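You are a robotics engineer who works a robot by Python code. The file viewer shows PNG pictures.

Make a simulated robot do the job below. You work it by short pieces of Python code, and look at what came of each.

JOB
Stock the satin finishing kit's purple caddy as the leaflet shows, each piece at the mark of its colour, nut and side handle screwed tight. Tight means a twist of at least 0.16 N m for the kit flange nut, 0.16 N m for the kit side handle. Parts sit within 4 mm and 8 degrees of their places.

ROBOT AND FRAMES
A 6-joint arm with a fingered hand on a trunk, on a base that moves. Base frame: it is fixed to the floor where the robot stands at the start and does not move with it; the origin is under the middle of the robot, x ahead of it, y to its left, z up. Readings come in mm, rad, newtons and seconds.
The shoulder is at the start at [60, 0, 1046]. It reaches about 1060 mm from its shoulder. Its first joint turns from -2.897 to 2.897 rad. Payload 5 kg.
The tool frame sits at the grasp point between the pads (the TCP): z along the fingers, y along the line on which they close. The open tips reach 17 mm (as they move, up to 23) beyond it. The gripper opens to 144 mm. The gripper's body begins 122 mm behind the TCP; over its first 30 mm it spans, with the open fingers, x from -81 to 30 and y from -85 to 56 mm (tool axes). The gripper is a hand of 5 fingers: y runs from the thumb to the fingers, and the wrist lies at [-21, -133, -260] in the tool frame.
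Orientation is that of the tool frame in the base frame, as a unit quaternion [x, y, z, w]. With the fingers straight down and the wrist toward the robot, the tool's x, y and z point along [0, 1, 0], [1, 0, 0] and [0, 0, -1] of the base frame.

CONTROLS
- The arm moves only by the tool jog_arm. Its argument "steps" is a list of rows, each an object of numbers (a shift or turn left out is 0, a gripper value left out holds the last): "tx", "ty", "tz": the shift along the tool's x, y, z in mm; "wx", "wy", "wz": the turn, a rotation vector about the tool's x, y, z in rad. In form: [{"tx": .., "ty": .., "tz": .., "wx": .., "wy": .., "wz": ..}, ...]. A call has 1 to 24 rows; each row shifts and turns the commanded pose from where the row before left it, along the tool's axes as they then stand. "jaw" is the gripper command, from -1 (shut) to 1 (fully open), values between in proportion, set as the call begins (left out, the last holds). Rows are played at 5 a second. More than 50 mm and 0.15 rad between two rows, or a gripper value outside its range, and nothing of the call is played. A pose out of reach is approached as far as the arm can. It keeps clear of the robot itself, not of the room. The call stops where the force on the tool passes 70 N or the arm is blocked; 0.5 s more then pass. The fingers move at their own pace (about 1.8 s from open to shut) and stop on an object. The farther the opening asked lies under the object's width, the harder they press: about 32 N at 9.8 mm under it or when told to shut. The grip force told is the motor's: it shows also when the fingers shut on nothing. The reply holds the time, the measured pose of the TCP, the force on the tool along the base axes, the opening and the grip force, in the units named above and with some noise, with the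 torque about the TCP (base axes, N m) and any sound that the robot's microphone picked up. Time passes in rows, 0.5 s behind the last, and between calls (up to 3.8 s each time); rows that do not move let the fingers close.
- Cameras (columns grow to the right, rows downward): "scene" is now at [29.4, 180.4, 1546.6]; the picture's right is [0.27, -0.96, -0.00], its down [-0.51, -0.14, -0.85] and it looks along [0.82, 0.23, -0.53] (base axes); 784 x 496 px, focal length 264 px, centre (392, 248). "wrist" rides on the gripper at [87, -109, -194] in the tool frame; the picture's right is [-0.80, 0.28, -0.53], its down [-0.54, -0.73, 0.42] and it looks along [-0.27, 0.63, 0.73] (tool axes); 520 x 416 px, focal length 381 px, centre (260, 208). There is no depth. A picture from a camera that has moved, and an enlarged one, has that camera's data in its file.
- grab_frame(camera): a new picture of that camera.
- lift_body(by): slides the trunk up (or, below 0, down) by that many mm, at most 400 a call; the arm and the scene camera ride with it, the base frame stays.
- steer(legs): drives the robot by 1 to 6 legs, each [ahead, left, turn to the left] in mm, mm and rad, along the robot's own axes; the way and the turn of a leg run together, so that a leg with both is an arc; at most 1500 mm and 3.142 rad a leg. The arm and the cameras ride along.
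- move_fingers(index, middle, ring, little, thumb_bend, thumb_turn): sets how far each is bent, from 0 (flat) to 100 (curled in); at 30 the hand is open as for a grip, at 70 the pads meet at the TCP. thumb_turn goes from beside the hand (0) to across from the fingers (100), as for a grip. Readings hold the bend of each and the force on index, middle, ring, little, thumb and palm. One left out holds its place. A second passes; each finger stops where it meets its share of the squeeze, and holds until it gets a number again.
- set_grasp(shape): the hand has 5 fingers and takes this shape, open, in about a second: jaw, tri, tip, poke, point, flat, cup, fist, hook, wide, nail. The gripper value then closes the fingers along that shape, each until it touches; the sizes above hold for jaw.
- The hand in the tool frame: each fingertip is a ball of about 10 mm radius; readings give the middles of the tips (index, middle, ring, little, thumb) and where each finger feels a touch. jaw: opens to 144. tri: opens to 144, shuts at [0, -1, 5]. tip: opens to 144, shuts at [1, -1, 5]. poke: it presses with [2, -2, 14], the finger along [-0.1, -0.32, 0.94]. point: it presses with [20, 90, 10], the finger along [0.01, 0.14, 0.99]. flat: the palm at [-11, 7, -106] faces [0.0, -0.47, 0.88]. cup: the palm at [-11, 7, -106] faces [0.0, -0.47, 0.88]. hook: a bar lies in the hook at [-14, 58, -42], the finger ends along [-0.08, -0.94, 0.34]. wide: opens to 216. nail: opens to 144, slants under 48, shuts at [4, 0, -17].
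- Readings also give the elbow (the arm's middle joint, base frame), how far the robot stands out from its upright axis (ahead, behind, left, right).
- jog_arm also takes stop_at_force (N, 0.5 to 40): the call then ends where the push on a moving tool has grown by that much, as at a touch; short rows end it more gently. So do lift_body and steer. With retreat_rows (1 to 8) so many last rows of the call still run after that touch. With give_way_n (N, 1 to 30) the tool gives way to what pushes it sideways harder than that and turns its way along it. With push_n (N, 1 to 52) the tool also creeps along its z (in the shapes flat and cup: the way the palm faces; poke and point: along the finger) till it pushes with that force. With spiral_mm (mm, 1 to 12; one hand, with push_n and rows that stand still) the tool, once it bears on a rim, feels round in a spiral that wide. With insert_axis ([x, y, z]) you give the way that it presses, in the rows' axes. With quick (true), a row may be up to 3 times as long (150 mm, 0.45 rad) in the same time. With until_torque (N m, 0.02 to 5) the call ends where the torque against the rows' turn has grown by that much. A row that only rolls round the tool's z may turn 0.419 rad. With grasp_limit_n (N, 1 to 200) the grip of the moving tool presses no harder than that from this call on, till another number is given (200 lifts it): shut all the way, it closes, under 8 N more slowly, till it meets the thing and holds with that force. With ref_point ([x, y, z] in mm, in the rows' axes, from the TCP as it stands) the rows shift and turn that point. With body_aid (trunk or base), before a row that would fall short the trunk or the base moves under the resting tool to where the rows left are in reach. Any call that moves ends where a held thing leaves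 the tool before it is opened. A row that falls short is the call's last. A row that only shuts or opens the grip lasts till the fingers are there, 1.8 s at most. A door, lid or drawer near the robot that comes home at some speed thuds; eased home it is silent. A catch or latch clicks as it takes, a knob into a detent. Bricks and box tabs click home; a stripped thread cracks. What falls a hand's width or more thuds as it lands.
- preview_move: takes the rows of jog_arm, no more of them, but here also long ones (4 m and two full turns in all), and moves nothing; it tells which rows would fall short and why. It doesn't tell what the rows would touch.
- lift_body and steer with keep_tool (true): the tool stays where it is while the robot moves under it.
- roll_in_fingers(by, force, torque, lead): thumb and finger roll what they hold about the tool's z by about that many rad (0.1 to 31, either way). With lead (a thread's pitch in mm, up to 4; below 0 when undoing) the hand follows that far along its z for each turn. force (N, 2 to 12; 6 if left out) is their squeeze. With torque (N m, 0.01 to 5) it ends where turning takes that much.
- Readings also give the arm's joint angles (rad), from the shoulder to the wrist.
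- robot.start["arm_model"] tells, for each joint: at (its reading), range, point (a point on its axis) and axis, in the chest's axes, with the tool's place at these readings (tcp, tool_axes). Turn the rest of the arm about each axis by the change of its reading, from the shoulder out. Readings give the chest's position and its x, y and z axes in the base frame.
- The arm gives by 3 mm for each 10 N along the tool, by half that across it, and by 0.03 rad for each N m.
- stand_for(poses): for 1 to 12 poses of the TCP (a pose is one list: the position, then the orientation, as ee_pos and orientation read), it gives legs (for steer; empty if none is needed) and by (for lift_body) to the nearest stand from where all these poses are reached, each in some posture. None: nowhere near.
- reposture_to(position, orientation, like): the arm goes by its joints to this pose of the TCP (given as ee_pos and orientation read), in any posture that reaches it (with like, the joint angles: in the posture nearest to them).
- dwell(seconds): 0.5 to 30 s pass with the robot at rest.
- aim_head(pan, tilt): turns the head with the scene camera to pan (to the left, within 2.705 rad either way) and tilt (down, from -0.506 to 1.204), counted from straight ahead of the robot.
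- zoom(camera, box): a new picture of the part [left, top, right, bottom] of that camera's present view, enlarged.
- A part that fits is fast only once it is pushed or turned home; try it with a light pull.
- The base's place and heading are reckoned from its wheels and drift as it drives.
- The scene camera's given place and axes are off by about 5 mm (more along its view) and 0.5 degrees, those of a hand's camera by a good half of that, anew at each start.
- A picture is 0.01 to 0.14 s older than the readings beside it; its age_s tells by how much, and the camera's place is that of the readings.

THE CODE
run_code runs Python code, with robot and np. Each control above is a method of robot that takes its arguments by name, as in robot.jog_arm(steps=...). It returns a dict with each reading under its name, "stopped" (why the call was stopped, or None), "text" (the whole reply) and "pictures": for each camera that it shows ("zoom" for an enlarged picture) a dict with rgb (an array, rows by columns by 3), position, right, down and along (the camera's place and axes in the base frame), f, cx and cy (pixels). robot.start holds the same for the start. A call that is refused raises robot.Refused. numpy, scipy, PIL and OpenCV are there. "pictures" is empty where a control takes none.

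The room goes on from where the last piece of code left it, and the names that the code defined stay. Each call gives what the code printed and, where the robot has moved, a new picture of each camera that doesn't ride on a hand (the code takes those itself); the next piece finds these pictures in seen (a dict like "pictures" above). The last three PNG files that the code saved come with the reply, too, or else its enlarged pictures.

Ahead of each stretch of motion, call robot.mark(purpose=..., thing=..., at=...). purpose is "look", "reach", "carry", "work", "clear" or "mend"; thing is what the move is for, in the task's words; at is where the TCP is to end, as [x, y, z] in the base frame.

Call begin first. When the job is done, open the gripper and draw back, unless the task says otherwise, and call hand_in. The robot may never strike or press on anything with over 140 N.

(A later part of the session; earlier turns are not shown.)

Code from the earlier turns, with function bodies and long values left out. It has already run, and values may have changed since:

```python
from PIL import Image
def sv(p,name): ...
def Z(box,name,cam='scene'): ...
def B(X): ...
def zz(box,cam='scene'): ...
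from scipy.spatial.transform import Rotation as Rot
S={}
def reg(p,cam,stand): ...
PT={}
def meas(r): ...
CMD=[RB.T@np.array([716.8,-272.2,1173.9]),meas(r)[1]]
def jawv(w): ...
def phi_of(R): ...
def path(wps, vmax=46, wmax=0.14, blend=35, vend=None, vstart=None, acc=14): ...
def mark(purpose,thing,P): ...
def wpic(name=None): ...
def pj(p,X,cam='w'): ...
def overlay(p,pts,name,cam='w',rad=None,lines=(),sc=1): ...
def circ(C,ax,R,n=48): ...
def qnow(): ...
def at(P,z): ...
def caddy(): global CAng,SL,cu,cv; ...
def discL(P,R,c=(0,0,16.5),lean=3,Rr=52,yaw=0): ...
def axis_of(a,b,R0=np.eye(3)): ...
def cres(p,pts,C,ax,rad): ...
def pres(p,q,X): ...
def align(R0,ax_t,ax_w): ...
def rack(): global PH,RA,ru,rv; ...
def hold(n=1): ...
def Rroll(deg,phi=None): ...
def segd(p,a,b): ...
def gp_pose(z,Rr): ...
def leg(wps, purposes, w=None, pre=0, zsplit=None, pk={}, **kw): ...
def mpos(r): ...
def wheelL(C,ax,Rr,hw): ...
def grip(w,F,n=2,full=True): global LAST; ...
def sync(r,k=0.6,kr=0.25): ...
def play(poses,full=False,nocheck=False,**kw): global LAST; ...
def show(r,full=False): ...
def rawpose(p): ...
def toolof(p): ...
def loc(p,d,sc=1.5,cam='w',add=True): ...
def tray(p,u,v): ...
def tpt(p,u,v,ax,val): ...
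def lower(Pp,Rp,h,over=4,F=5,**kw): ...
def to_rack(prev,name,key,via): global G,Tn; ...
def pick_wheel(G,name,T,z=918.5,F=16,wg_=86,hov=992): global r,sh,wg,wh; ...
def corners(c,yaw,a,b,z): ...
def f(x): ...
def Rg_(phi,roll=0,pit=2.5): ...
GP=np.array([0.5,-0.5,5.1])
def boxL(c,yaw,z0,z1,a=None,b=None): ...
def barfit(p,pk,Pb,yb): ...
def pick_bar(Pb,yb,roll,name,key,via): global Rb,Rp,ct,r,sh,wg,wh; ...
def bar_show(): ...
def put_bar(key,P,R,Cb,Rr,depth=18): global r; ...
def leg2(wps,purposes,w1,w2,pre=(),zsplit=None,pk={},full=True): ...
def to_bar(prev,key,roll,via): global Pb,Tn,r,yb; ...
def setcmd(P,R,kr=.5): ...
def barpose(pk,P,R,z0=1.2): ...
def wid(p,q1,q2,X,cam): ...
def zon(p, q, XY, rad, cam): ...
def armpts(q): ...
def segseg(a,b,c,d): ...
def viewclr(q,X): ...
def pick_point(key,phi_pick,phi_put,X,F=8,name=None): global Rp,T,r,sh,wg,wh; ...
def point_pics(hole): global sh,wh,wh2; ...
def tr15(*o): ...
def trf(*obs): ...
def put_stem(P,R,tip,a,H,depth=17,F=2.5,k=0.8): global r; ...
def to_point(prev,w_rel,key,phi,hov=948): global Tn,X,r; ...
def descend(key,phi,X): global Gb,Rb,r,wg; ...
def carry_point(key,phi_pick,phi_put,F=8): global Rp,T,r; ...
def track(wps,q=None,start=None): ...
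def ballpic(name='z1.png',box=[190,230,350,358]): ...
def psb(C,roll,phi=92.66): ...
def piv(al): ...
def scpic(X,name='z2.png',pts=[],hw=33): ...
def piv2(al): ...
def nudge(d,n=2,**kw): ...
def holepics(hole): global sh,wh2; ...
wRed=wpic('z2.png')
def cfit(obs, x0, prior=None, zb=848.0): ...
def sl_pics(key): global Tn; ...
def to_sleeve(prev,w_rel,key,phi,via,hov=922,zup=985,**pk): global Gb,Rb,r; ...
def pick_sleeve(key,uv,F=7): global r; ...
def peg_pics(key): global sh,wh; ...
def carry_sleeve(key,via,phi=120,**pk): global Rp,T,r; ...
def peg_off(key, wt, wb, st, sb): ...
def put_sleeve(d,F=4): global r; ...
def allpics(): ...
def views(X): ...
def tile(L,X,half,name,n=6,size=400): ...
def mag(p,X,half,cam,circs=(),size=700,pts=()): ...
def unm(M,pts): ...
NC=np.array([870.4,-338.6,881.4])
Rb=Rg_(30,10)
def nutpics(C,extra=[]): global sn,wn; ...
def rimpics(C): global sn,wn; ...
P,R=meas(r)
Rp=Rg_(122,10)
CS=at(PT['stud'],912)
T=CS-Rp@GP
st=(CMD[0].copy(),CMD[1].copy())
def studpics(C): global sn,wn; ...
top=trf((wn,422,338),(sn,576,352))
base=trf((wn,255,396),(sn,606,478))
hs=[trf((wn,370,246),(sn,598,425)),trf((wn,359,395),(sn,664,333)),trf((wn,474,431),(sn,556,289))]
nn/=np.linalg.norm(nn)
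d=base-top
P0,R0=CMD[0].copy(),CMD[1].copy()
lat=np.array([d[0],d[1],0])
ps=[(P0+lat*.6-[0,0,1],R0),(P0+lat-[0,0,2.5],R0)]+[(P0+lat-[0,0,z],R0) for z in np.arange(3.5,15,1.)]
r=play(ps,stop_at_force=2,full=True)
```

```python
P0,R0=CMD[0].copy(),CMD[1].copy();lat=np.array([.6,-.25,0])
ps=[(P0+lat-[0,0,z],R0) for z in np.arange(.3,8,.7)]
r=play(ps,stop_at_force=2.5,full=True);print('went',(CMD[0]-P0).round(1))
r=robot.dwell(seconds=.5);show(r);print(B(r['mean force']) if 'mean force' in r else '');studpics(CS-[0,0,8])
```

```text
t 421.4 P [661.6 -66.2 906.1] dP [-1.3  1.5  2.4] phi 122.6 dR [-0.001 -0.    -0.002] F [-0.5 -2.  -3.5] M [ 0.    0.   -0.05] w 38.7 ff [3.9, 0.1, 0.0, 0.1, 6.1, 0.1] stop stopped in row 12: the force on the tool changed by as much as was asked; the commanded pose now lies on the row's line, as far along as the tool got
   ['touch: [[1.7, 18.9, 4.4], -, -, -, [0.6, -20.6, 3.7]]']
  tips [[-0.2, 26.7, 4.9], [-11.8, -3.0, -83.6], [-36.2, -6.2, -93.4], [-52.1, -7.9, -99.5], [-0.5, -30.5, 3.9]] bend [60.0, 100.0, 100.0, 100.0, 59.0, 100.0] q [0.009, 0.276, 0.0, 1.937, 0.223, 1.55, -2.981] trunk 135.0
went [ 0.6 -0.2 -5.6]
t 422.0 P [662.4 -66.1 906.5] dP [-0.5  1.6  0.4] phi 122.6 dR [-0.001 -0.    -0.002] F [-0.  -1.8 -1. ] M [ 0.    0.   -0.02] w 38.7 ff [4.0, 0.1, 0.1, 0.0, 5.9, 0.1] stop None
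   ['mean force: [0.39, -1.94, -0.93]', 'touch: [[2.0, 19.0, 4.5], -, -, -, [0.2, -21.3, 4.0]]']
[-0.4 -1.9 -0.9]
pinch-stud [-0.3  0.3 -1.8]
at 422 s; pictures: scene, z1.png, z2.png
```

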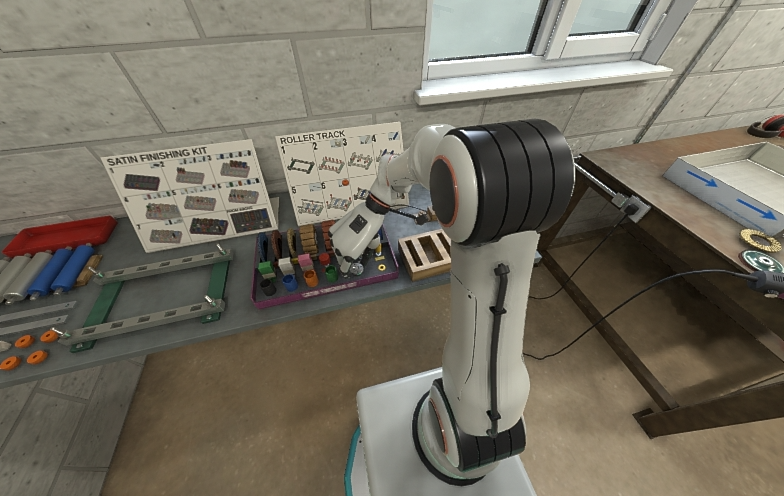

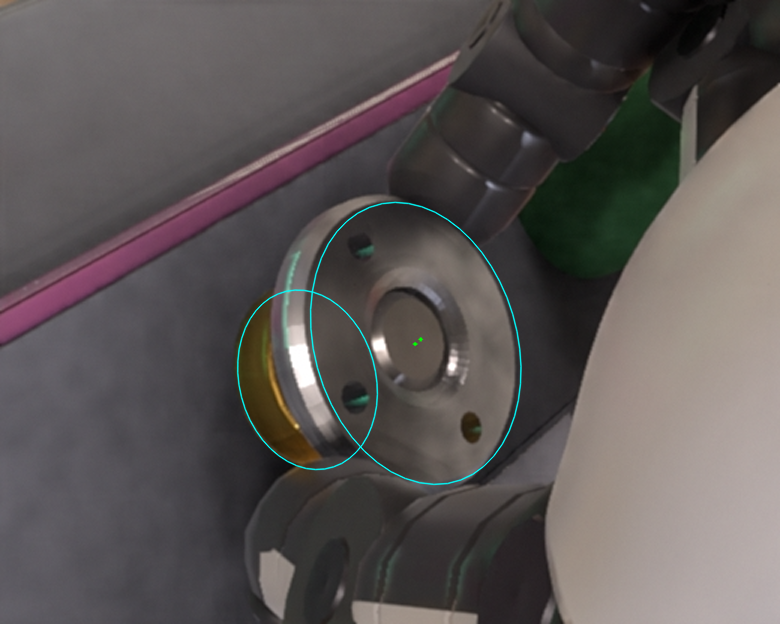

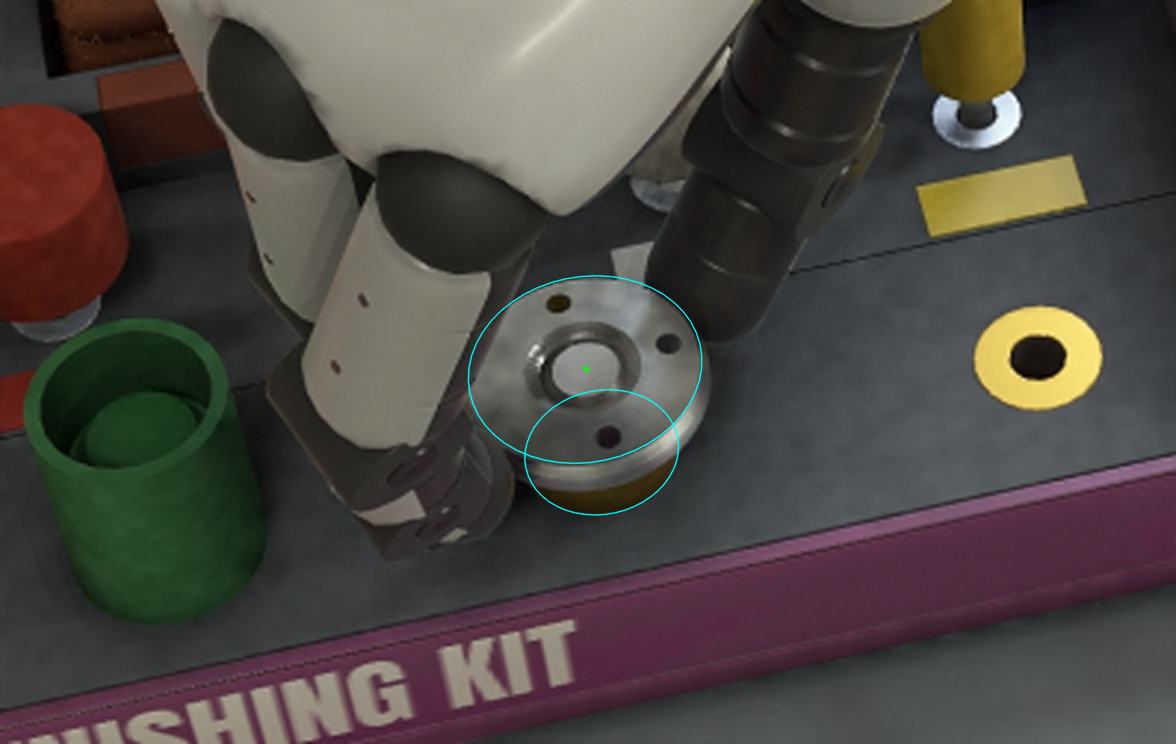

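```python
LAST=r;Cn=CMD[0]+CMD[1]@GP+[-.1,-.4,-.3];print(Cn)
mark('work','kit flange nut',Cn+[0,0,-2])
ps=hold(1)+[psb(Cn,ro,ph) for ro,ph in [(8,122),(5,121.5),(2,121),(0,120.5)]]
r=play(ps,jaw=jawv(45),grasp_limit_n=200,full=True)
r=robot.roll_in_fingers(by=6.3,force=6,torque=0.24,lead=2.0);LAST=r;print(r['text']);show(r,True)
studpics(Cn)
```

```text
[663.33199205 -68.05781681 900.67360292]
t 424.5 P [662.1 -66.4 905.9] dP [-1.6  1.2  0.1] phi 120.6 dR [ 0.002 -0.007 -0.002] F [0.3 0.5 0.7] M [-0.   -0.03 -0.01] w 46.8 ff [0.0, 0.1, 0.1, 0.1, 0.0, 0.0] stop None
  tips [[0.1, 33.1, 6.6], [-11.7, -4.9, -67.1], [-34.1, -10.2, -78.9], [-50.4, -12.4, -89.0], [0.7, -34.2, 3.3]] bend [57.0, 93.0, 95.0, 96.0, 57.0, 100.0] q [-0.033, 0.358, 0.0, 1.819, 0.105, 1.653, -2.827] trunk 135.0
t: 447.3
ee_pos: [637.2, 193.8, 905.1]
orientation: [-0.448, 0.894, 0.02, -0.006]
force: [-0.3, -0.2, -0.3]
mean force: [0.23, -0.23, 0.09]
moment: [0.04, -0.05, -0.02]
grip_width: 40.3
finger_force: 0.1
shape: tip
bend: [59.0, 96.0, 97.0, 98.0, 61.0, 100.0]
finger forces: [0.0, 0.1, 0.0, 0.0, 0.0, 0.0]
fingertips: [[10.5, 29.6, 5.2], [-11.3, -4.9, -73.6], [-35.2, -9.4, -83.3], [-51.7, -9.8, -92.1], [-11.4, -31.2, 3.8]]
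joint angles: [-0.033, 0.361, 0.0, 1.82, 0.106, 1.649, -2.827]
elbow: [436.8, -23.4, 1364.1]
trunk travel left (down, up): [-455.0, 135.0]
robot x, y, heading: [234.8, -110.9, 0.385]
stands out: [651.0, 319.0, 319.0, 319.0]
chest position: [233.8, -108.9, 1045.3]
chest axes: [[0.9266, 0.3759, -0.001], [-0.3759, 0.9266, -0.0006], [0.0007, 0.0009, 1.0]]
head pan, tilt: [-0.25, 0.852]
fingers rolled: 6.301
strokes: 10
t 447.3 P [662.7 -66.4 905.1] dP [-0.9  1.1 -0.7] phi 120.6 dR [ 0.002 -0.007 -0.002] F [-0.4 -0.1 -0.3] M [ 0.02 -0.06 -0.02] w 40.3 ff [0.0, 0.1, 0.0, 0.0, 0.0, 0.0] stop None
   ['mean force: [0.23, -0.23, 0.09]', 'fingers rolled: 6.301', 'strokes: 10']
  tips [[10.5, 29.6, 5.2], [-11.3, -4.9, -73.6], [-35.2, -9.4, -83.3], [-51.7, -9.8, -92.1], [-11.4, -31.2, 3.8]] bend [59.0, 96.0, 97.0, 98.0, 61.0, 100.0] q [-0.033, 0.361, 0.0, 1.82, 0.106, 1.649, -2.827] trunk 135.0
pinch-stud [ 0.6  0.1 -4.6]
at 447 s; pictures: scene, z1.png, z2.png
```

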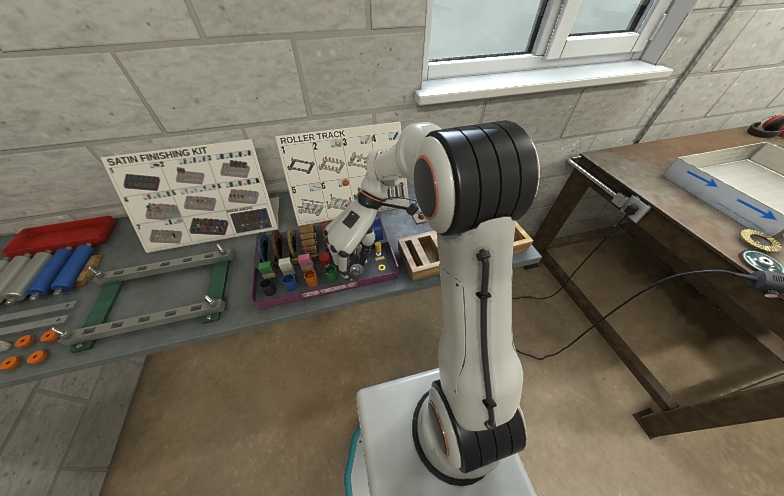

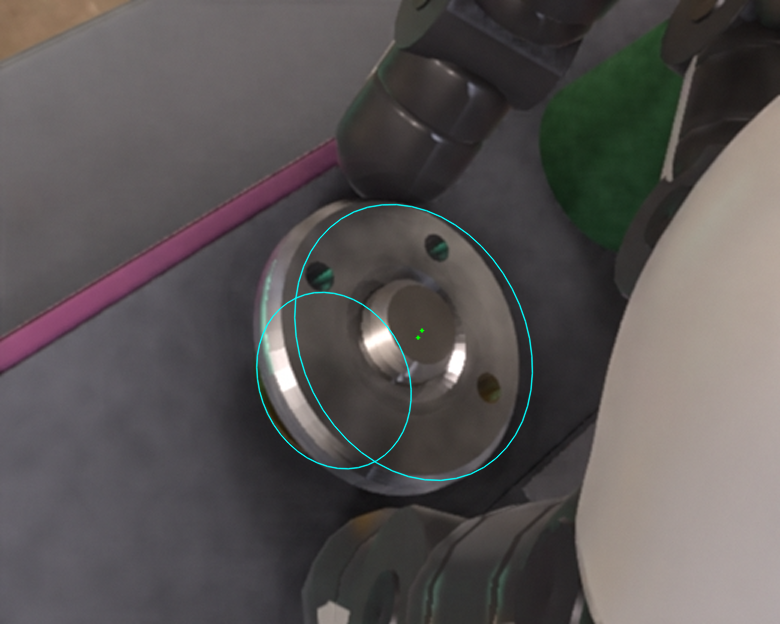

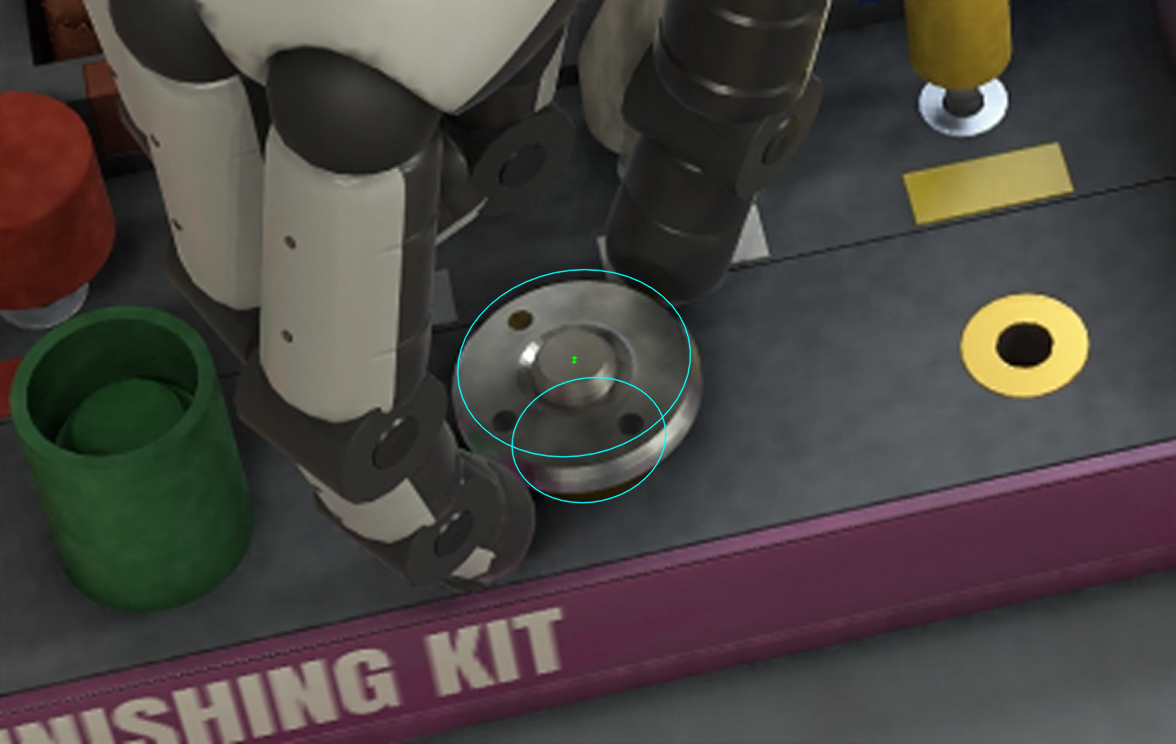

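```python
st_=trf((wn,421,322),(sn,574,358))
hs=[trf((wn,320,276),(sn,631,423)),trf((wn,436,247),(sn,505,421)),trf((wn,488,387),(sn,520,320))]
c=(hs[0]+hs[2])/2;print('holes z rel stud top',[round(h[2]-st_[2],1) for h in hs],(c-st_).round(1),'angle',np.degrees(np.arctan2(*(hs[1]-c)[1::-1])))
P,R=toolof(wn);print('nut hole plane rel pinch',(c-(P+R@GP)).round(1))
```

```text
tri [662.99 -66.   905.55] [0.09, 0.09]
  tri [650.52 -72.91 901.65] [0.2, 0.2]
  tri [656.27 -53.19 901.46] [0.22, 0.22]
  tri [676.03 -58.86 901.3 ] [0.27, 0.27]
holes z rel stud top [np.float64(-3.9), np.float64(-4.1), np.float64(-4.2)] [ 0.3  0.1 -4.1] angle 118.88849627729836
nut hole plane rel pinch [-1.2 -0.   1.5]
at 447 s; pictures: none, as the robot has not moved
```

```python
CMD[0]=CMD[0]+CMD[1]@np.array([0,0,2.0])
r=nudge([-.6,0,-1.0],1)
r=robot.roll_in_fingers(by=7.0,force=7,torque=0.25,lead=2.5);LAST=r;show(r,True)
studpics(Cn)
```

```text
t 448.0 P [663.2 -66.4 903.4] dP [0.3 1.1 0.6] phi 120.6 dR [ 0.002 -0.007 -0.002] F [ 0.2 -0.2 -0.1] M [0.02 0.01 0.  ] w 44.5 ff [0.0, 0.0, 0.1, 0.0, 0.0, 0.0] stop None
t 476.6 P [661.9 -67.1 903.5] dP [-1.1  0.4  0.7] phi 120.6 dR [ 0.007 -0.003 -0.002] F [ 0.7 -0.7  4.8] M [-0.11 -0.16 -0.06] w 35.5 ff [0.0, 0.0, 0.0, 0.0, 5.8, 0.1] stop None
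   ['mean force: [1.02, -0.52, -0.06]', 'touch: [-, -, -, -, [-9.6, -32.2, 17.2]]', 'fingers rolled: 6.964', 'strokes: 13']
  tips [[12.1, 29.6, 5.5], [-12.3, -4.7, -72.1], [-34.9, -8.7, -83.0], [-52.1, -10.4, -91.6], [-13.3, -28.3, 4.9]] bend [58.0, 95.0, 97.0, 98.0, 64.0, 100.0] q [-0.033, 0.36, 0.0, 1.824, 0.106, 1.642, -2.822] trunk 135.0
pinch-stud [-0.   0.6 -7.9]
at 477 s; pictures: scene, z1.png, z2.png
```

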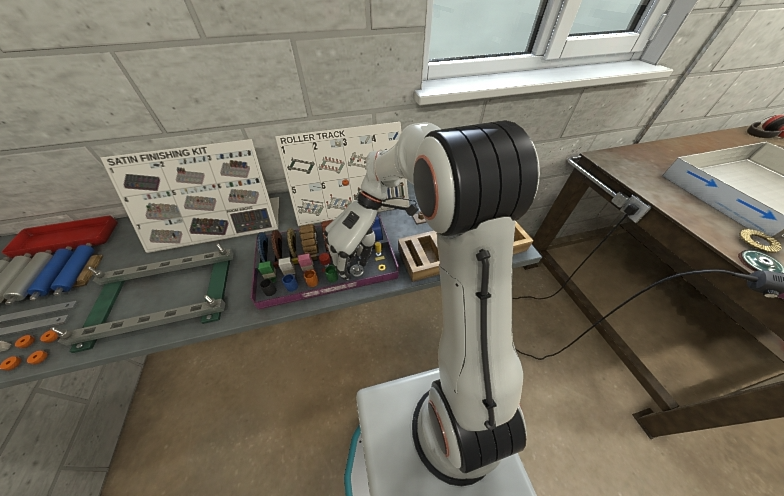

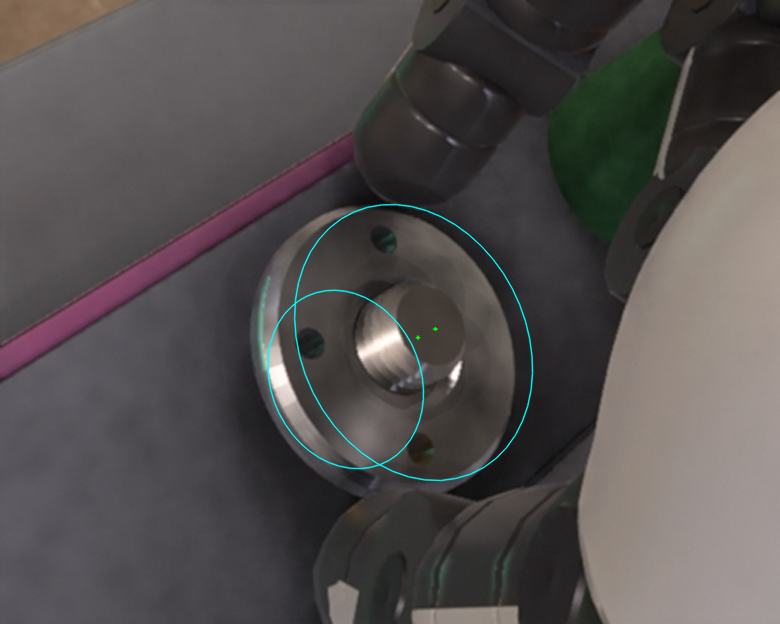

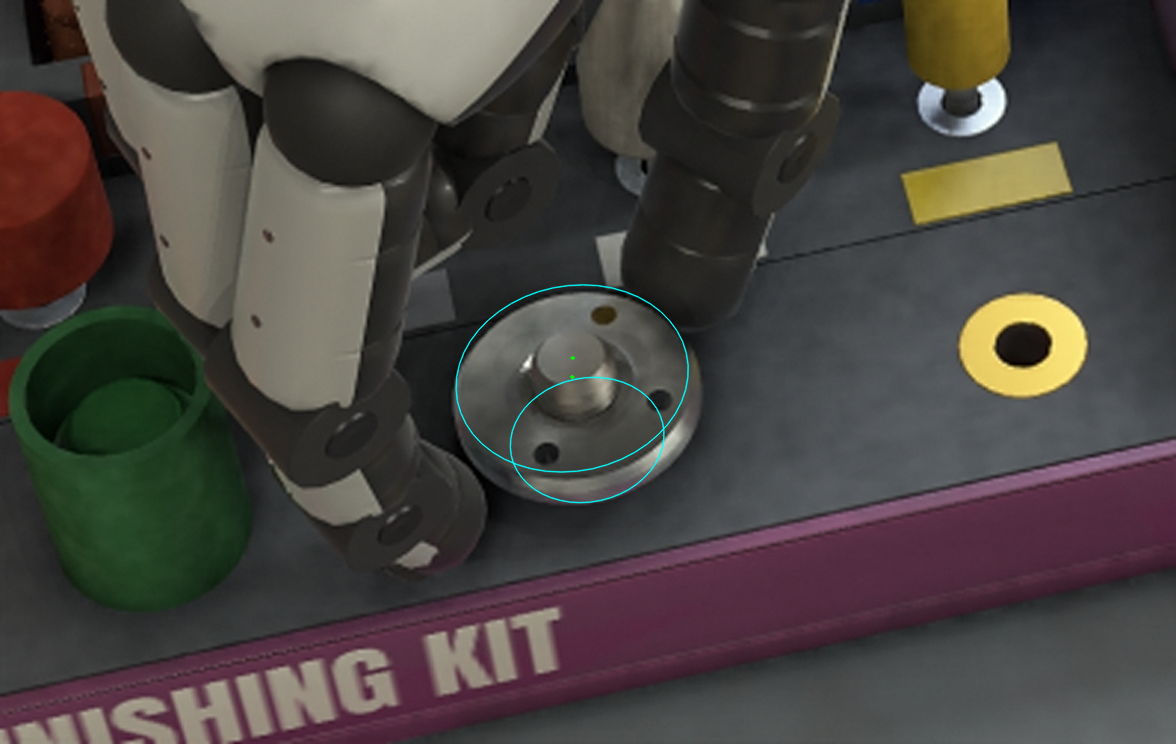

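```python
def nutmeas(stw,sts,hw,hs_):
    st_=trf((wn,*stw),(sn,*sts));hs=[trf((wn,*a),(sn,*b)) for a,b in zip(hw,hs_)]
    c=(hs[0]+hs[2])/2;print('holes z rel stud top',[round(h[2]-st_[2],1) for h in hs],(c-st_).round(1),'angle',np.degrees(np.arctan2(*(hs[1]-c)[1::-1])).round(1))
    P,R=toolof(wn);print('nut hole plane rel pinch',(c-(P+R@GP)).round(1),'stud',st_.round(1))
nutmeas((432,325),(571,358),[(383,240),(311,343),(421,448)],[(546,453),(658,400),(603,315)])
print(r['text'][-400:])
w2=zz([200,240,300,320],'wrist');sv(w2,'z3.png')
```

```text
tri [663.49 -65.92 904.71] [0.27, 0.27]
  tri [650.87 -59.07 897.42] [0.5, 0.5]
  tri [656.61 -78.56 897.6 ] [0.44, 0.44]
  tri [676.19 -72.82 897.52] [0.44, 0.44]
holes z rel stud top [np.float64(-7.3), np.float64(-7.1), np.float64(-7.2)] [ 0.  -0.  -7.2] angle -118.7
nut hole plane rel pinch [-0.3 -0.6  0.7] stud [663.5 -65.9 904.7]
33, 0.36, 0.0, 1.824, 0.106, 1.642, -2.822]
elbow: [436.3, -25.1, 1364.5]
trunk travel left (down, up): [-455.0, 135.0]
robot x, y, heading: [234.8, -110.9, 0.385]
stands out: [649.0, 319.0, 319.0, 319.0]
chest position: [235.8, -109.9, 1046.2]
chest axes: [[0.9267, 0.3758, -0.0006], [-0.3758, 0.9267, -0.0004], [0.0004, 0.0006, 1.0]]
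head pan, tilt: [-0.25, 0.852]
fingers rolled: 6.964
strokes: 13
at 477 s; pictures: z3.png
```

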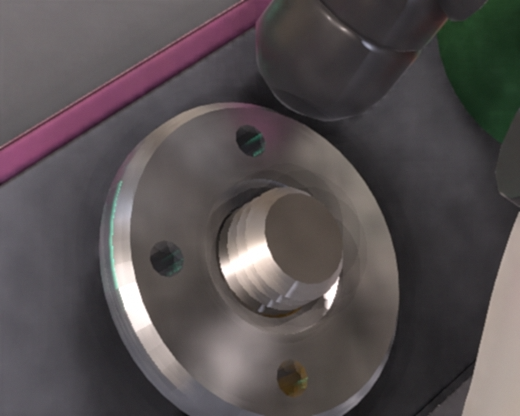

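```python
CMD[0]=CMD[0]+CMD[1]@np.array([0,0,2.5*6.96/6.283]);print(CMD[0],meas(r)[0])
Cn=CMD[0]+CMD[1]@GP+[0,-.3,2.0];Rn=Rg_(120.5,0,-0.3)
r=play([(Cn-Rn@GP,Rn)],full=True)
r=robot.jog_arm(steps=[{}]*2);LAST=r;show(r,True)
```

```text
[662.91659847 -67.38606911 900.02572025] [661.89186058 -67.05568505 903.5       ]
t 477.5 P [661.5 -66.  901.6] dP [-1.3  1.5 -0.4] phi 120.6 dR [-0.004 -0.002 -0.002] F [-0.1 -0.5 -0.2] M [ 0.01 -0.    0.03] w 45.9 ff [0.0, 0.0, 0.0, 0.1, 0.0, 0.0] stop None
  tips [[-0.1, 32.3, 6.5], [-12.1, -5.1, -66.1], [-35.1, -10.4, -78.6], [-51.5, -12.3, -87.9], [3.3, -36.2, 4.1]] bend [57.0, 93.0, 95.0, 96.0, 56.0, 100.0] q [-0.054, 0.34, 0.0, 1.84, 0.098, 1.604, -2.782] trunk 135.0
t 478.1 P [661.7 -65.8 902. ] dP [-1.1  1.7 -0. ] phi 120.6 dR [-0.006 -0.003 -0.002] F [ 0.3 -0.1  0.2] M [-0.   -0.01  0.02] w 43.5 ff [0.0, 0.0, 0.1, 0.1, 0.0, 0.0] stop None
   ['mean force: [-0.11, 0.33, -0.13]']
  tips [[-0.1, 32.3, 6.5], [-12.1, -5.1, -66.1], [-35.1, -10.4, -78.6], [-51.5, -12.3, -87.9], [1.0, -34.5, 5.7]] bend [57.0, 93.0, 95.0, 96.0, 58.0, 100.0] q [-0.052, 0.34, 0.0, 1.838, 0.099, 1.604, -2.784] trunk 135.0
at 478 s; pictures: scene
```

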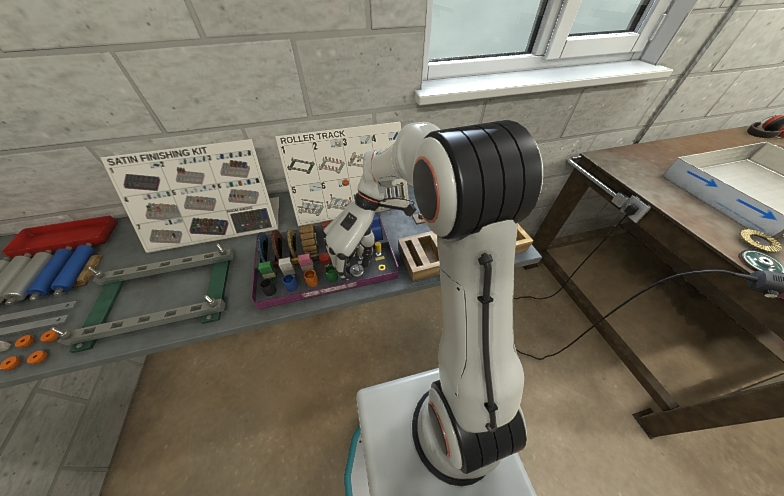

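```python
r=robot.roll_in_fingers(by=4.0,force=10,torque=0.25,lead=0.2);LAST=r;show(r,True)
studpics(Cn)
```

```text
t 503.1 P [658.8 -68.  902.4] dP [-4.  -0.6  0.4] phi 77.8 dR [-0.009  0.005  0.745] F [ 0.8 -3.6  1.2] M [ 0.22 -0.04  0.02] w 47.8 ff [4.4, 0.0, 0.1, 0.0, 0.0, 0.0] stop the twist at the wrist rose to the torque asked for
   ['mean force: [0.38, -2.28, 2.27]', 'touch: [[5.5, 55.7, -23.0], -, -, -, -]', 'fingers rolled: 1.501', 'strokes: 4']
  tips [[1.0, 32.3, 4.1], [-11.8, -3.0, -82.8], [-35.0, -6.5, -93.5], [-53.5, -7.7, -99.9], [0.5, -34.1, 3.6]] bend [58.0, 100.0, 100.0, 100.0, 56.0, 100.0] q [0.014, 0.112, 0.0, 2.149, 0.532, 1.098, -2.204] trunk 135.0
pinch-stud [-4.2 -0.8 -8.5]
at 503 s; pictures: scene, z1.png, z2.png
```

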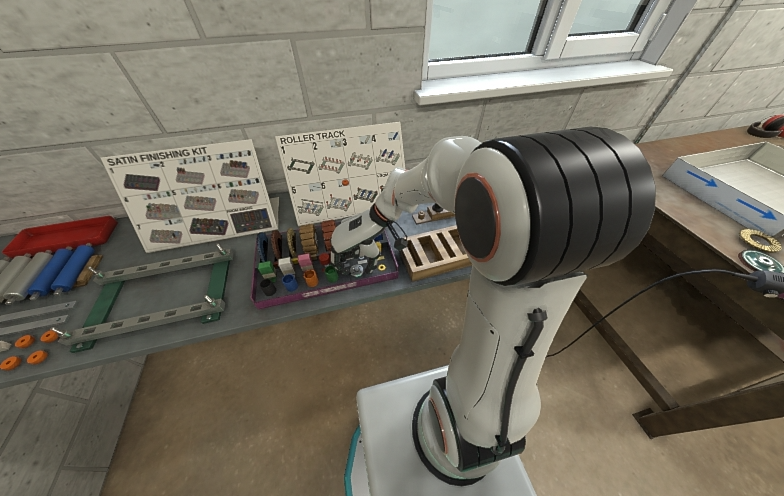

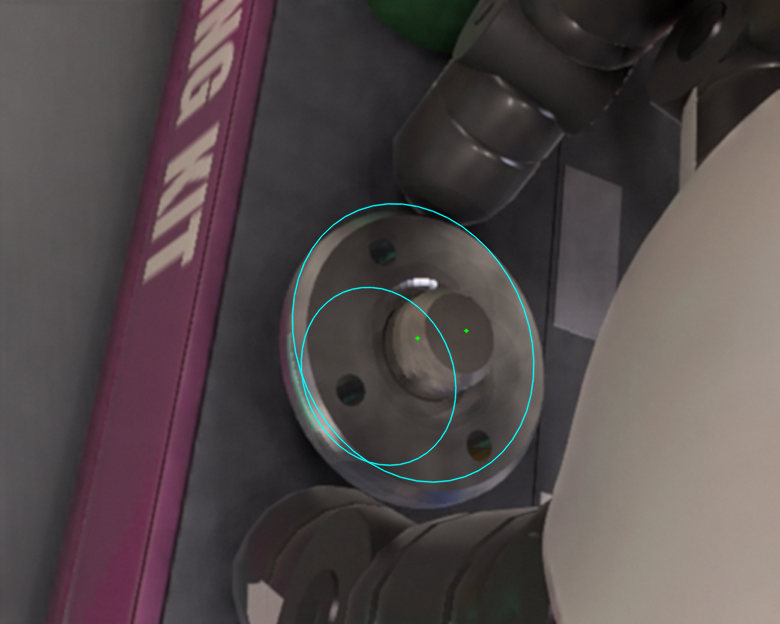

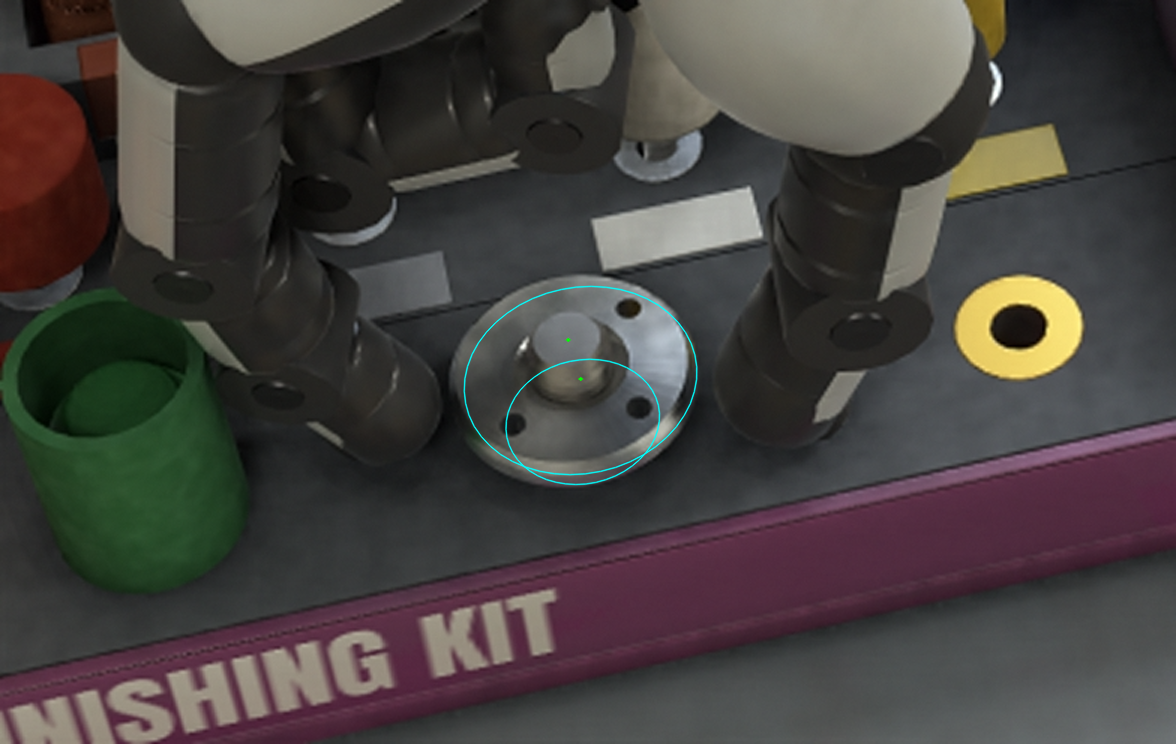

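```python
nutmeas((459,333),(567,339),[(383,251),(350,390),(479,445)],[(512,425),(639,408),(628,308)])
P,R=loc(wn,{'stud':(459,333)},add=False);CMD[:]=[P,meas(r)[1]]
Cn=np.array([663.9,-66.0,896.4]);c0=P+R@GP;ps=[]
for ph,k,dz in [(83,.5,.5),(90,1,1.5),(97,1,2),(104,1,2),(111,1,1.5),(118,1,1),(123,1,.3),(125,1,0)]:
    Rn=Rg_(ph,0,-0.3);ps.append((c0+(Cn-c0)*k+[0,0,dz]-Rn@GP,Rn))
mark('work','kit flange nut',ps[-1][0])
r=play(ps,full=True);studpics(Cn)
```

```text
tri [663.94 -66.05 903.83] [0.54, 0.54]
  tri [654.73 -54.62 896.35] [0.51, 0.51]
  tri [652.67 -75.31 896.44] [0.55, 0.55]
  tri [673.34 -77.11 896.34] [0.56, 0.56]
holes z rel stud top [np.float64(-7.5), np.float64(-7.4), np.float64(-7.5)] [ 0.1  0.2 -7.5] angle -140.3
nut hole plane rel pinch [4.3 0.9 0.2] stud [663.9 -66.  903.8]
loc shift [ 0.7966 -0.3086  0.0567  0.0002  0.0004 -0.0001] res 0.1
tool [661.  -66.  901.8] vs CMD [-1.8  1.5 -0.2] [-0.0095  0.0072  0.7452]
t 505.2 P [661.7 -66.7 902.2] dP [-2.3 -1.4  0.7] phi 124.8 dR [-0.001  0.     0.003] F [ 0.1 -0.4 -0.6] M [ 0.04  0.   -0.01] w 47.5 ff [0.1, 0.0, 0.0, 0.0, 0.1, 0.0] stop None
  tips [[-0.4, 33.8, 5.9], [-11.6, -5.6, -68.6], [-34.7, -8.7, -80.7], [-52.2, -12.0, -88.1], [-0.4, -34.2, 4.9]] bend [56.0, 93.0, 96.0, 96.0, 57.0, 100.0] q [-0.066, 0.361, 0.0, 1.81, 0.052, 1.646, -2.838] trunk 135.0
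pinch-stud [-0.5  0.3 -7.8]
at 505 s; pictures: scene, z1.png, z2.png
```

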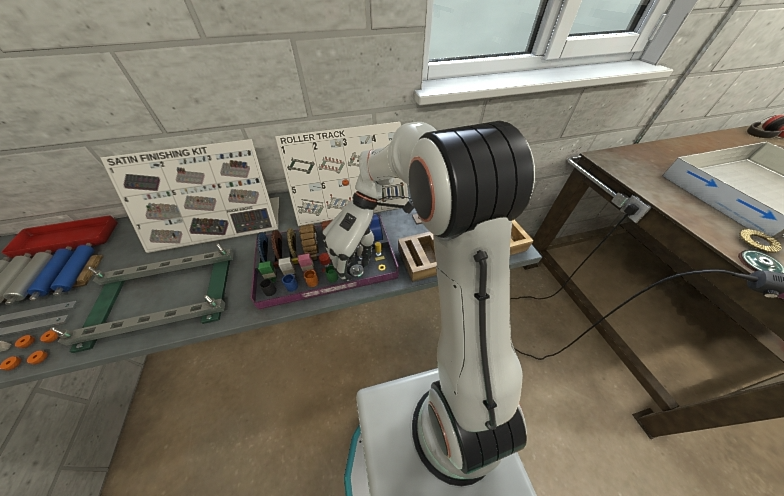

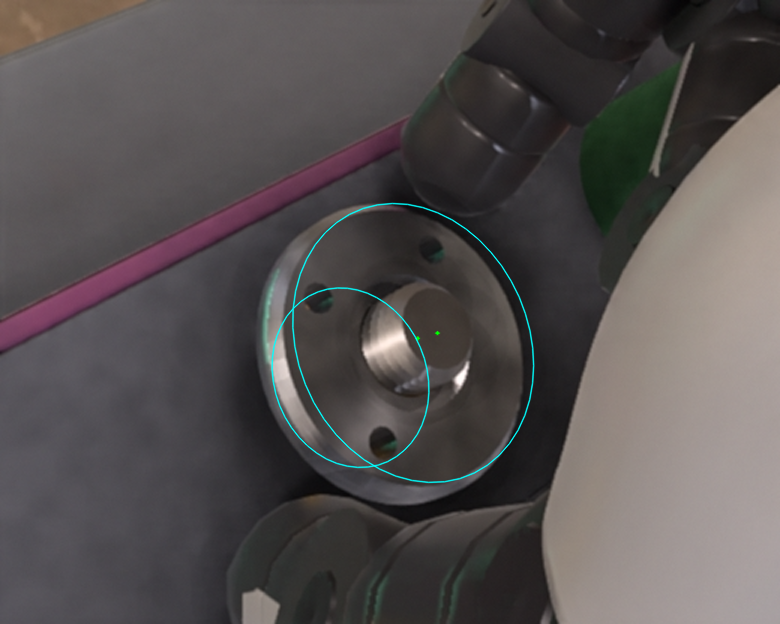

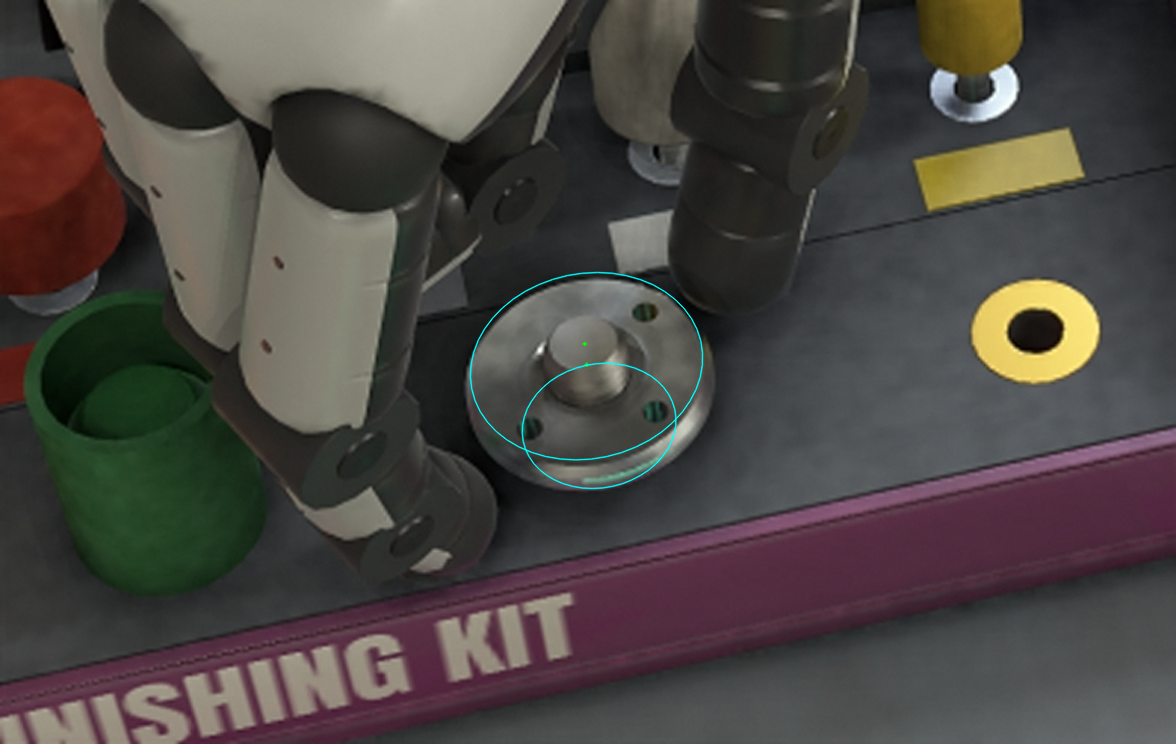

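```python
r=nudge([0,.2,-1.9],1,jaw=jawv(24),grasp_limit_n=18)
r=robot.jog_arm(steps=[{}]*3);LAST=r;show(r,True)
P0,R0=CMD[0].copy(),CMD[1].copy();c0=P0+R0@np.array([0,-.8,5.1])
def twist(c0,degs,**kw):
    P0,R0=CMD[0].copy(),CMD[1].copy();ps=[]
    for a in degs:
        D=Rot.from_rotvec([0,0,-np.radians(a)]).as_matrix();ps.append((c0+D@(P0-c0),D@R0))
    r=play(ps,full=True,**kw)
    if r['stopped']:
        a=phi_of(R0)-phi_of(meas(r)[1]);D=Rot.from_rotvec([0,0,-np.radians(a)]).as_matrix();CMD[:]=[c0+D@(P0-c0),D@R0]
    return r
assert r['finger forces'][0]>6
r=twist(c0,np.arange(1.2,20,1.2),until_torque=.26)
r=robot.dwell(seconds=.5);LAST=r;show(r,True);studpics(Cn)
```

```text
t 505.9 P [662.6 -66.8 901.6] dP [-1.4 -1.7  2. ] phi 124.8 dR [-0.001  0.     0.003] F [ 2.6 -0.4  3.2] M [ 0.04  0.04 -0.04] w 39.0 ff [6.7, 0.1, 0.1, 0.1, 7.5, 0.0] stop None
   ['touch: [[3.4, 25.0, 12.2], -, -, -, [1.0, -24.8, 8.7]]']
t 506.9 P [662.9 -66.9 901. ] dP [-1.1 -1.9  1.4] phi 124.8 dR [-0.001  0.     0.003] F [ 1.4 -1.3  3.5] M [0.02 0.08 0.04] w 39.0 ff [18.0, 0.1, 0.0, 0.0, 18.0, 0.0] stop None
   ['mean force: [2.27, -0.01, 4.26]', 'touch: [[2.5, 22.0, 7.9], -, -, -, [-0.2, -21.4, 4.6]]']
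  tips [[0.3, 27.2, 5.0], [-12.0, -5.1, -81.6], [-35.8, -8.8, -92.2], [-52.6, -7.3, -98.9], [0.8, -28.6, 3.7]] bend [61.0, 100.0, 100.0, 100.0, 60.0, 100.0] q [-0.065, 0.365, 0.0, 1.808, 0.054, 1.644, -2.84] trunk 135.0
t 510.2 P [663.4 -66.7 901.2] dP [-0.8 -1.8  1.6] phi 115.0 dR [ 0.004  0.005 -0.161] F [ 3.5 -0.6  0.5] M [ 0.02 -0.04  0.19] w 37.1 ff [14.8, 0.1, 0.0, 0.0, 16.1, 0.0] stop stopped in row 10: the torque grew by the amount asked; the commanded pose is now the measured one
   ['touch: [[0.1, 18.7, 4.9], -, -, -, [-0.7, -20.3, 3.7]]']
  tips [[0.9, 25.7, 4.4], [-12.5, -2.6, -83.3], [-34.3, -5.6, -93.2], [-51.8, -8.9, -100.4], [-1.9, -27.6, 4.3]] bend [61.0, 100.0, 100.0, 100.0, 60.0, 100.0] q [-0.042, 0.323, 0.0, 1.866, 0.148, 1.545, -2.698] trunk 135.0
t 510.7 P [663.4 -66.7 901.1] dP [-0.7 -1.7  1.5] phi 115.0 dR [0.003 0.006 0.   ] F [3.4 0.6 1. ] M [ 0.01 -0.01  0.23] w 37.2 ff [14.6, 0.0, 0.0, 0.1, 15.7, 0.1] stop None
   ['mean force: [2.51, 0.83, -0.1]', 'touch: [[1.6, 20.6, 5.2], -, -, -, [0.8, -20.4, 4.2]]']
  tips [[0.9, 25.7, 4.4], [-12.5, -2.6, -83.3], [-34.3, -5.6, -93.2], [-51.8, -8.9, -100.4], [-0.2, -28.0, 3.9]] bend [61.0, 100.0, 100.0, 100.0, 60.0, 100.0] q [-0.042, 0.323, 0.0, 1.866, 0.148, 1.545, -2.698] trunk 135.0
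pinch-stud [ 0.1  0.7 -9. ]
at 511 s; pictures: scene, z1.png, z2.png
```

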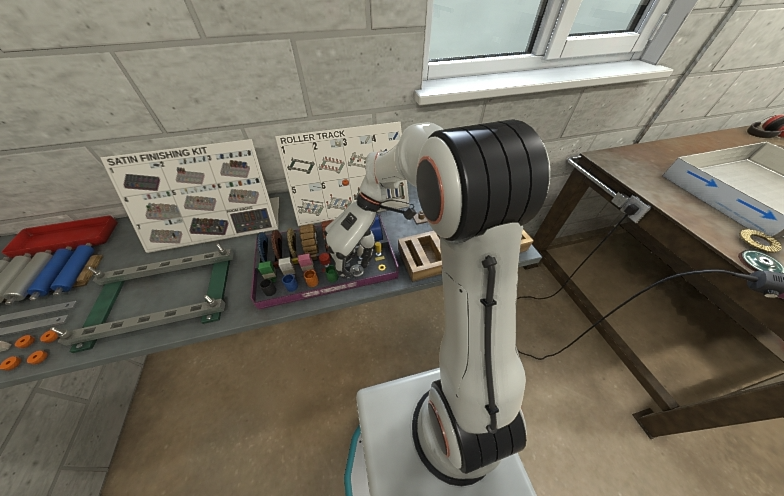

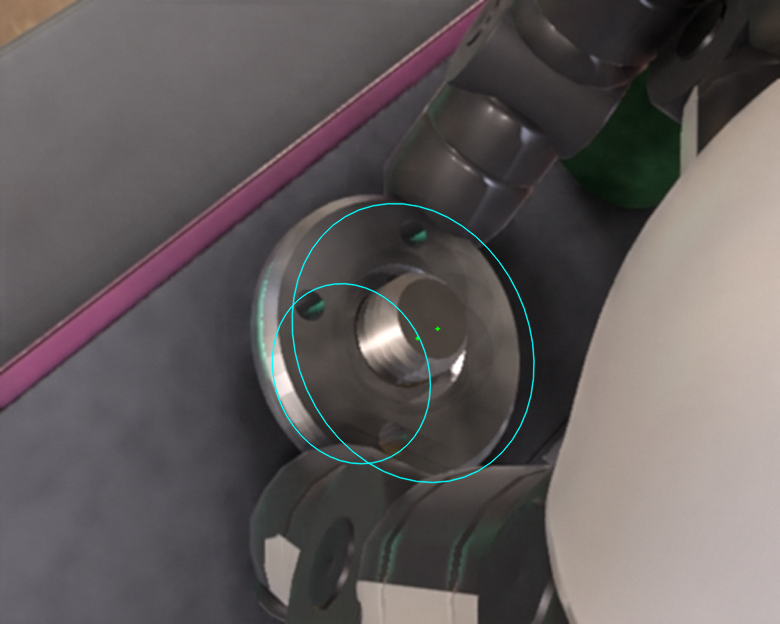

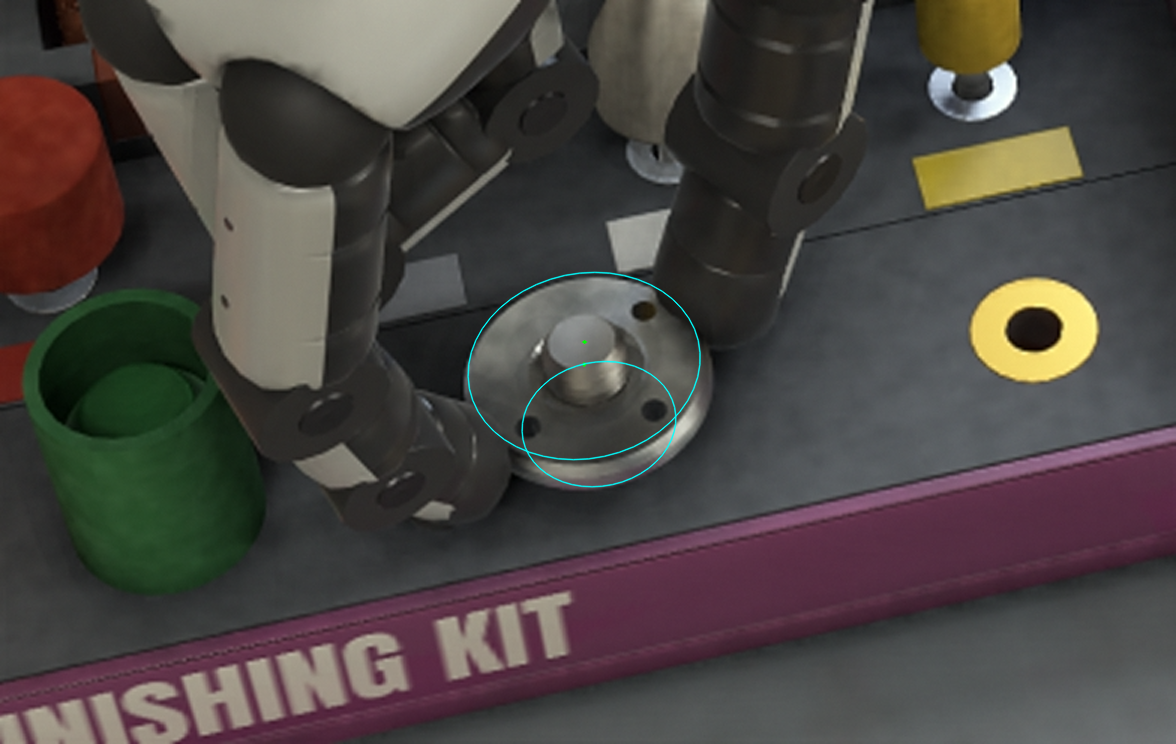

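```python
sync(LAST,.5,0)
HT=PT['handTop'].copy();Rb=Rg_(60);HZ=955.;Gb=at(HT,HZ)-Rb@GP;P0,R0=CMD[0].copy(),CMD[1].copy()
pre=[(P0+[0,0,.3],R0),(P0+[0,0,1.5],R0),(P0+[0,0,7],R0)]
r=leg2([(at(P0,975),R0),([775,-245,1030],Rg_(86)),([865,-392,1030],Rg_(62)),(at(Gb,997),Rb)],[('clear','kit flange nut',at(P0,975)),('reach','kit side handle',Gb)],47,50,pre=pre,zsplit=960,pk=dict(blend=40,vstart=15))
c_=pj(wpic(),HT-[0,0,25]);Tn=zz([c_[0]-100,c_[1]-80,c_[0]+100,c_[1]+80],'wrist');reg(Tn,'w',1)
overlay(Tn,[HT,PT['blkBL'],PT['blkFL'],PT['nut']],'z1.png',lines=[circ(HT,[0,0,1],13.5),circ(HT-[0,0,4],[0,0,1],15.8),circ(at(HT,881),[0,0,1],21)],sc=1.5);print({n:(pj(Tn,PT[n])*1.5).round().tolist() for n in ['handTop','blkBL','blkFL','nut']})
sG=Z([295,225,395,295],'z3.png')
ims=[mag(p,HT-[0,0,45],60,c,[(HT,13.5),(HT-[0,0,4],15.8),(HT-[0,0,15],14.5),(HT-[0,0,45],15.5),(at(HT,881),21)])[0] for p,c in [(S['small'],'s'),(wRed,'w')]];Image.fromarray(np.hstack(ims)).save('z2.png')
```

```text
t 513.2 P [663.6 -65.4 962.2] dP [-0.5  0.9  1.1] phi 114.8 dR [0.001 0.007 0.003] F [ 0.6 -0.6  0.9] M [-0.03  0.03  0.01] w 47.1 ff [0.0, 0.0, 0.0, 0.1, 0.0, 0.1] stop None
t 515.9 P [ 872.6 -402.7  997.3] dP [-0.3 -2.4  0.3] phi 59.8 dR [0.008 0.    0.004] F [ 0.4 -0.7 -0.5] M [-0.01  0.    0.02] w 46.8 ff [0.0, 0.1, 0.0, 0.1, 0.1, 0.0] stop None
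  tips [[-0.1, 34.9, 5.6], [-11.0, -5.9, -67.0], [-35.3, -9.8, -78.5], [-52.3, -11.5, -87.6], [0.0, -35.1, 4.7]] bend [56.0, 93.0, 95.0, 96.0, 57.0, 100.0] q [0.52, 0.735, 0.0, 0.998, 0.154, 1.737, -2.208] trunk 135.0
{'handTop': [457.0, 274.0], 'blkBL': [338.0, 249.0], 'blkFL': [126.0, 256.0], 'nut': [227.0, 111.0]}
at 516 s; pictures: scene, z1.png, z3.png, z2.png
```

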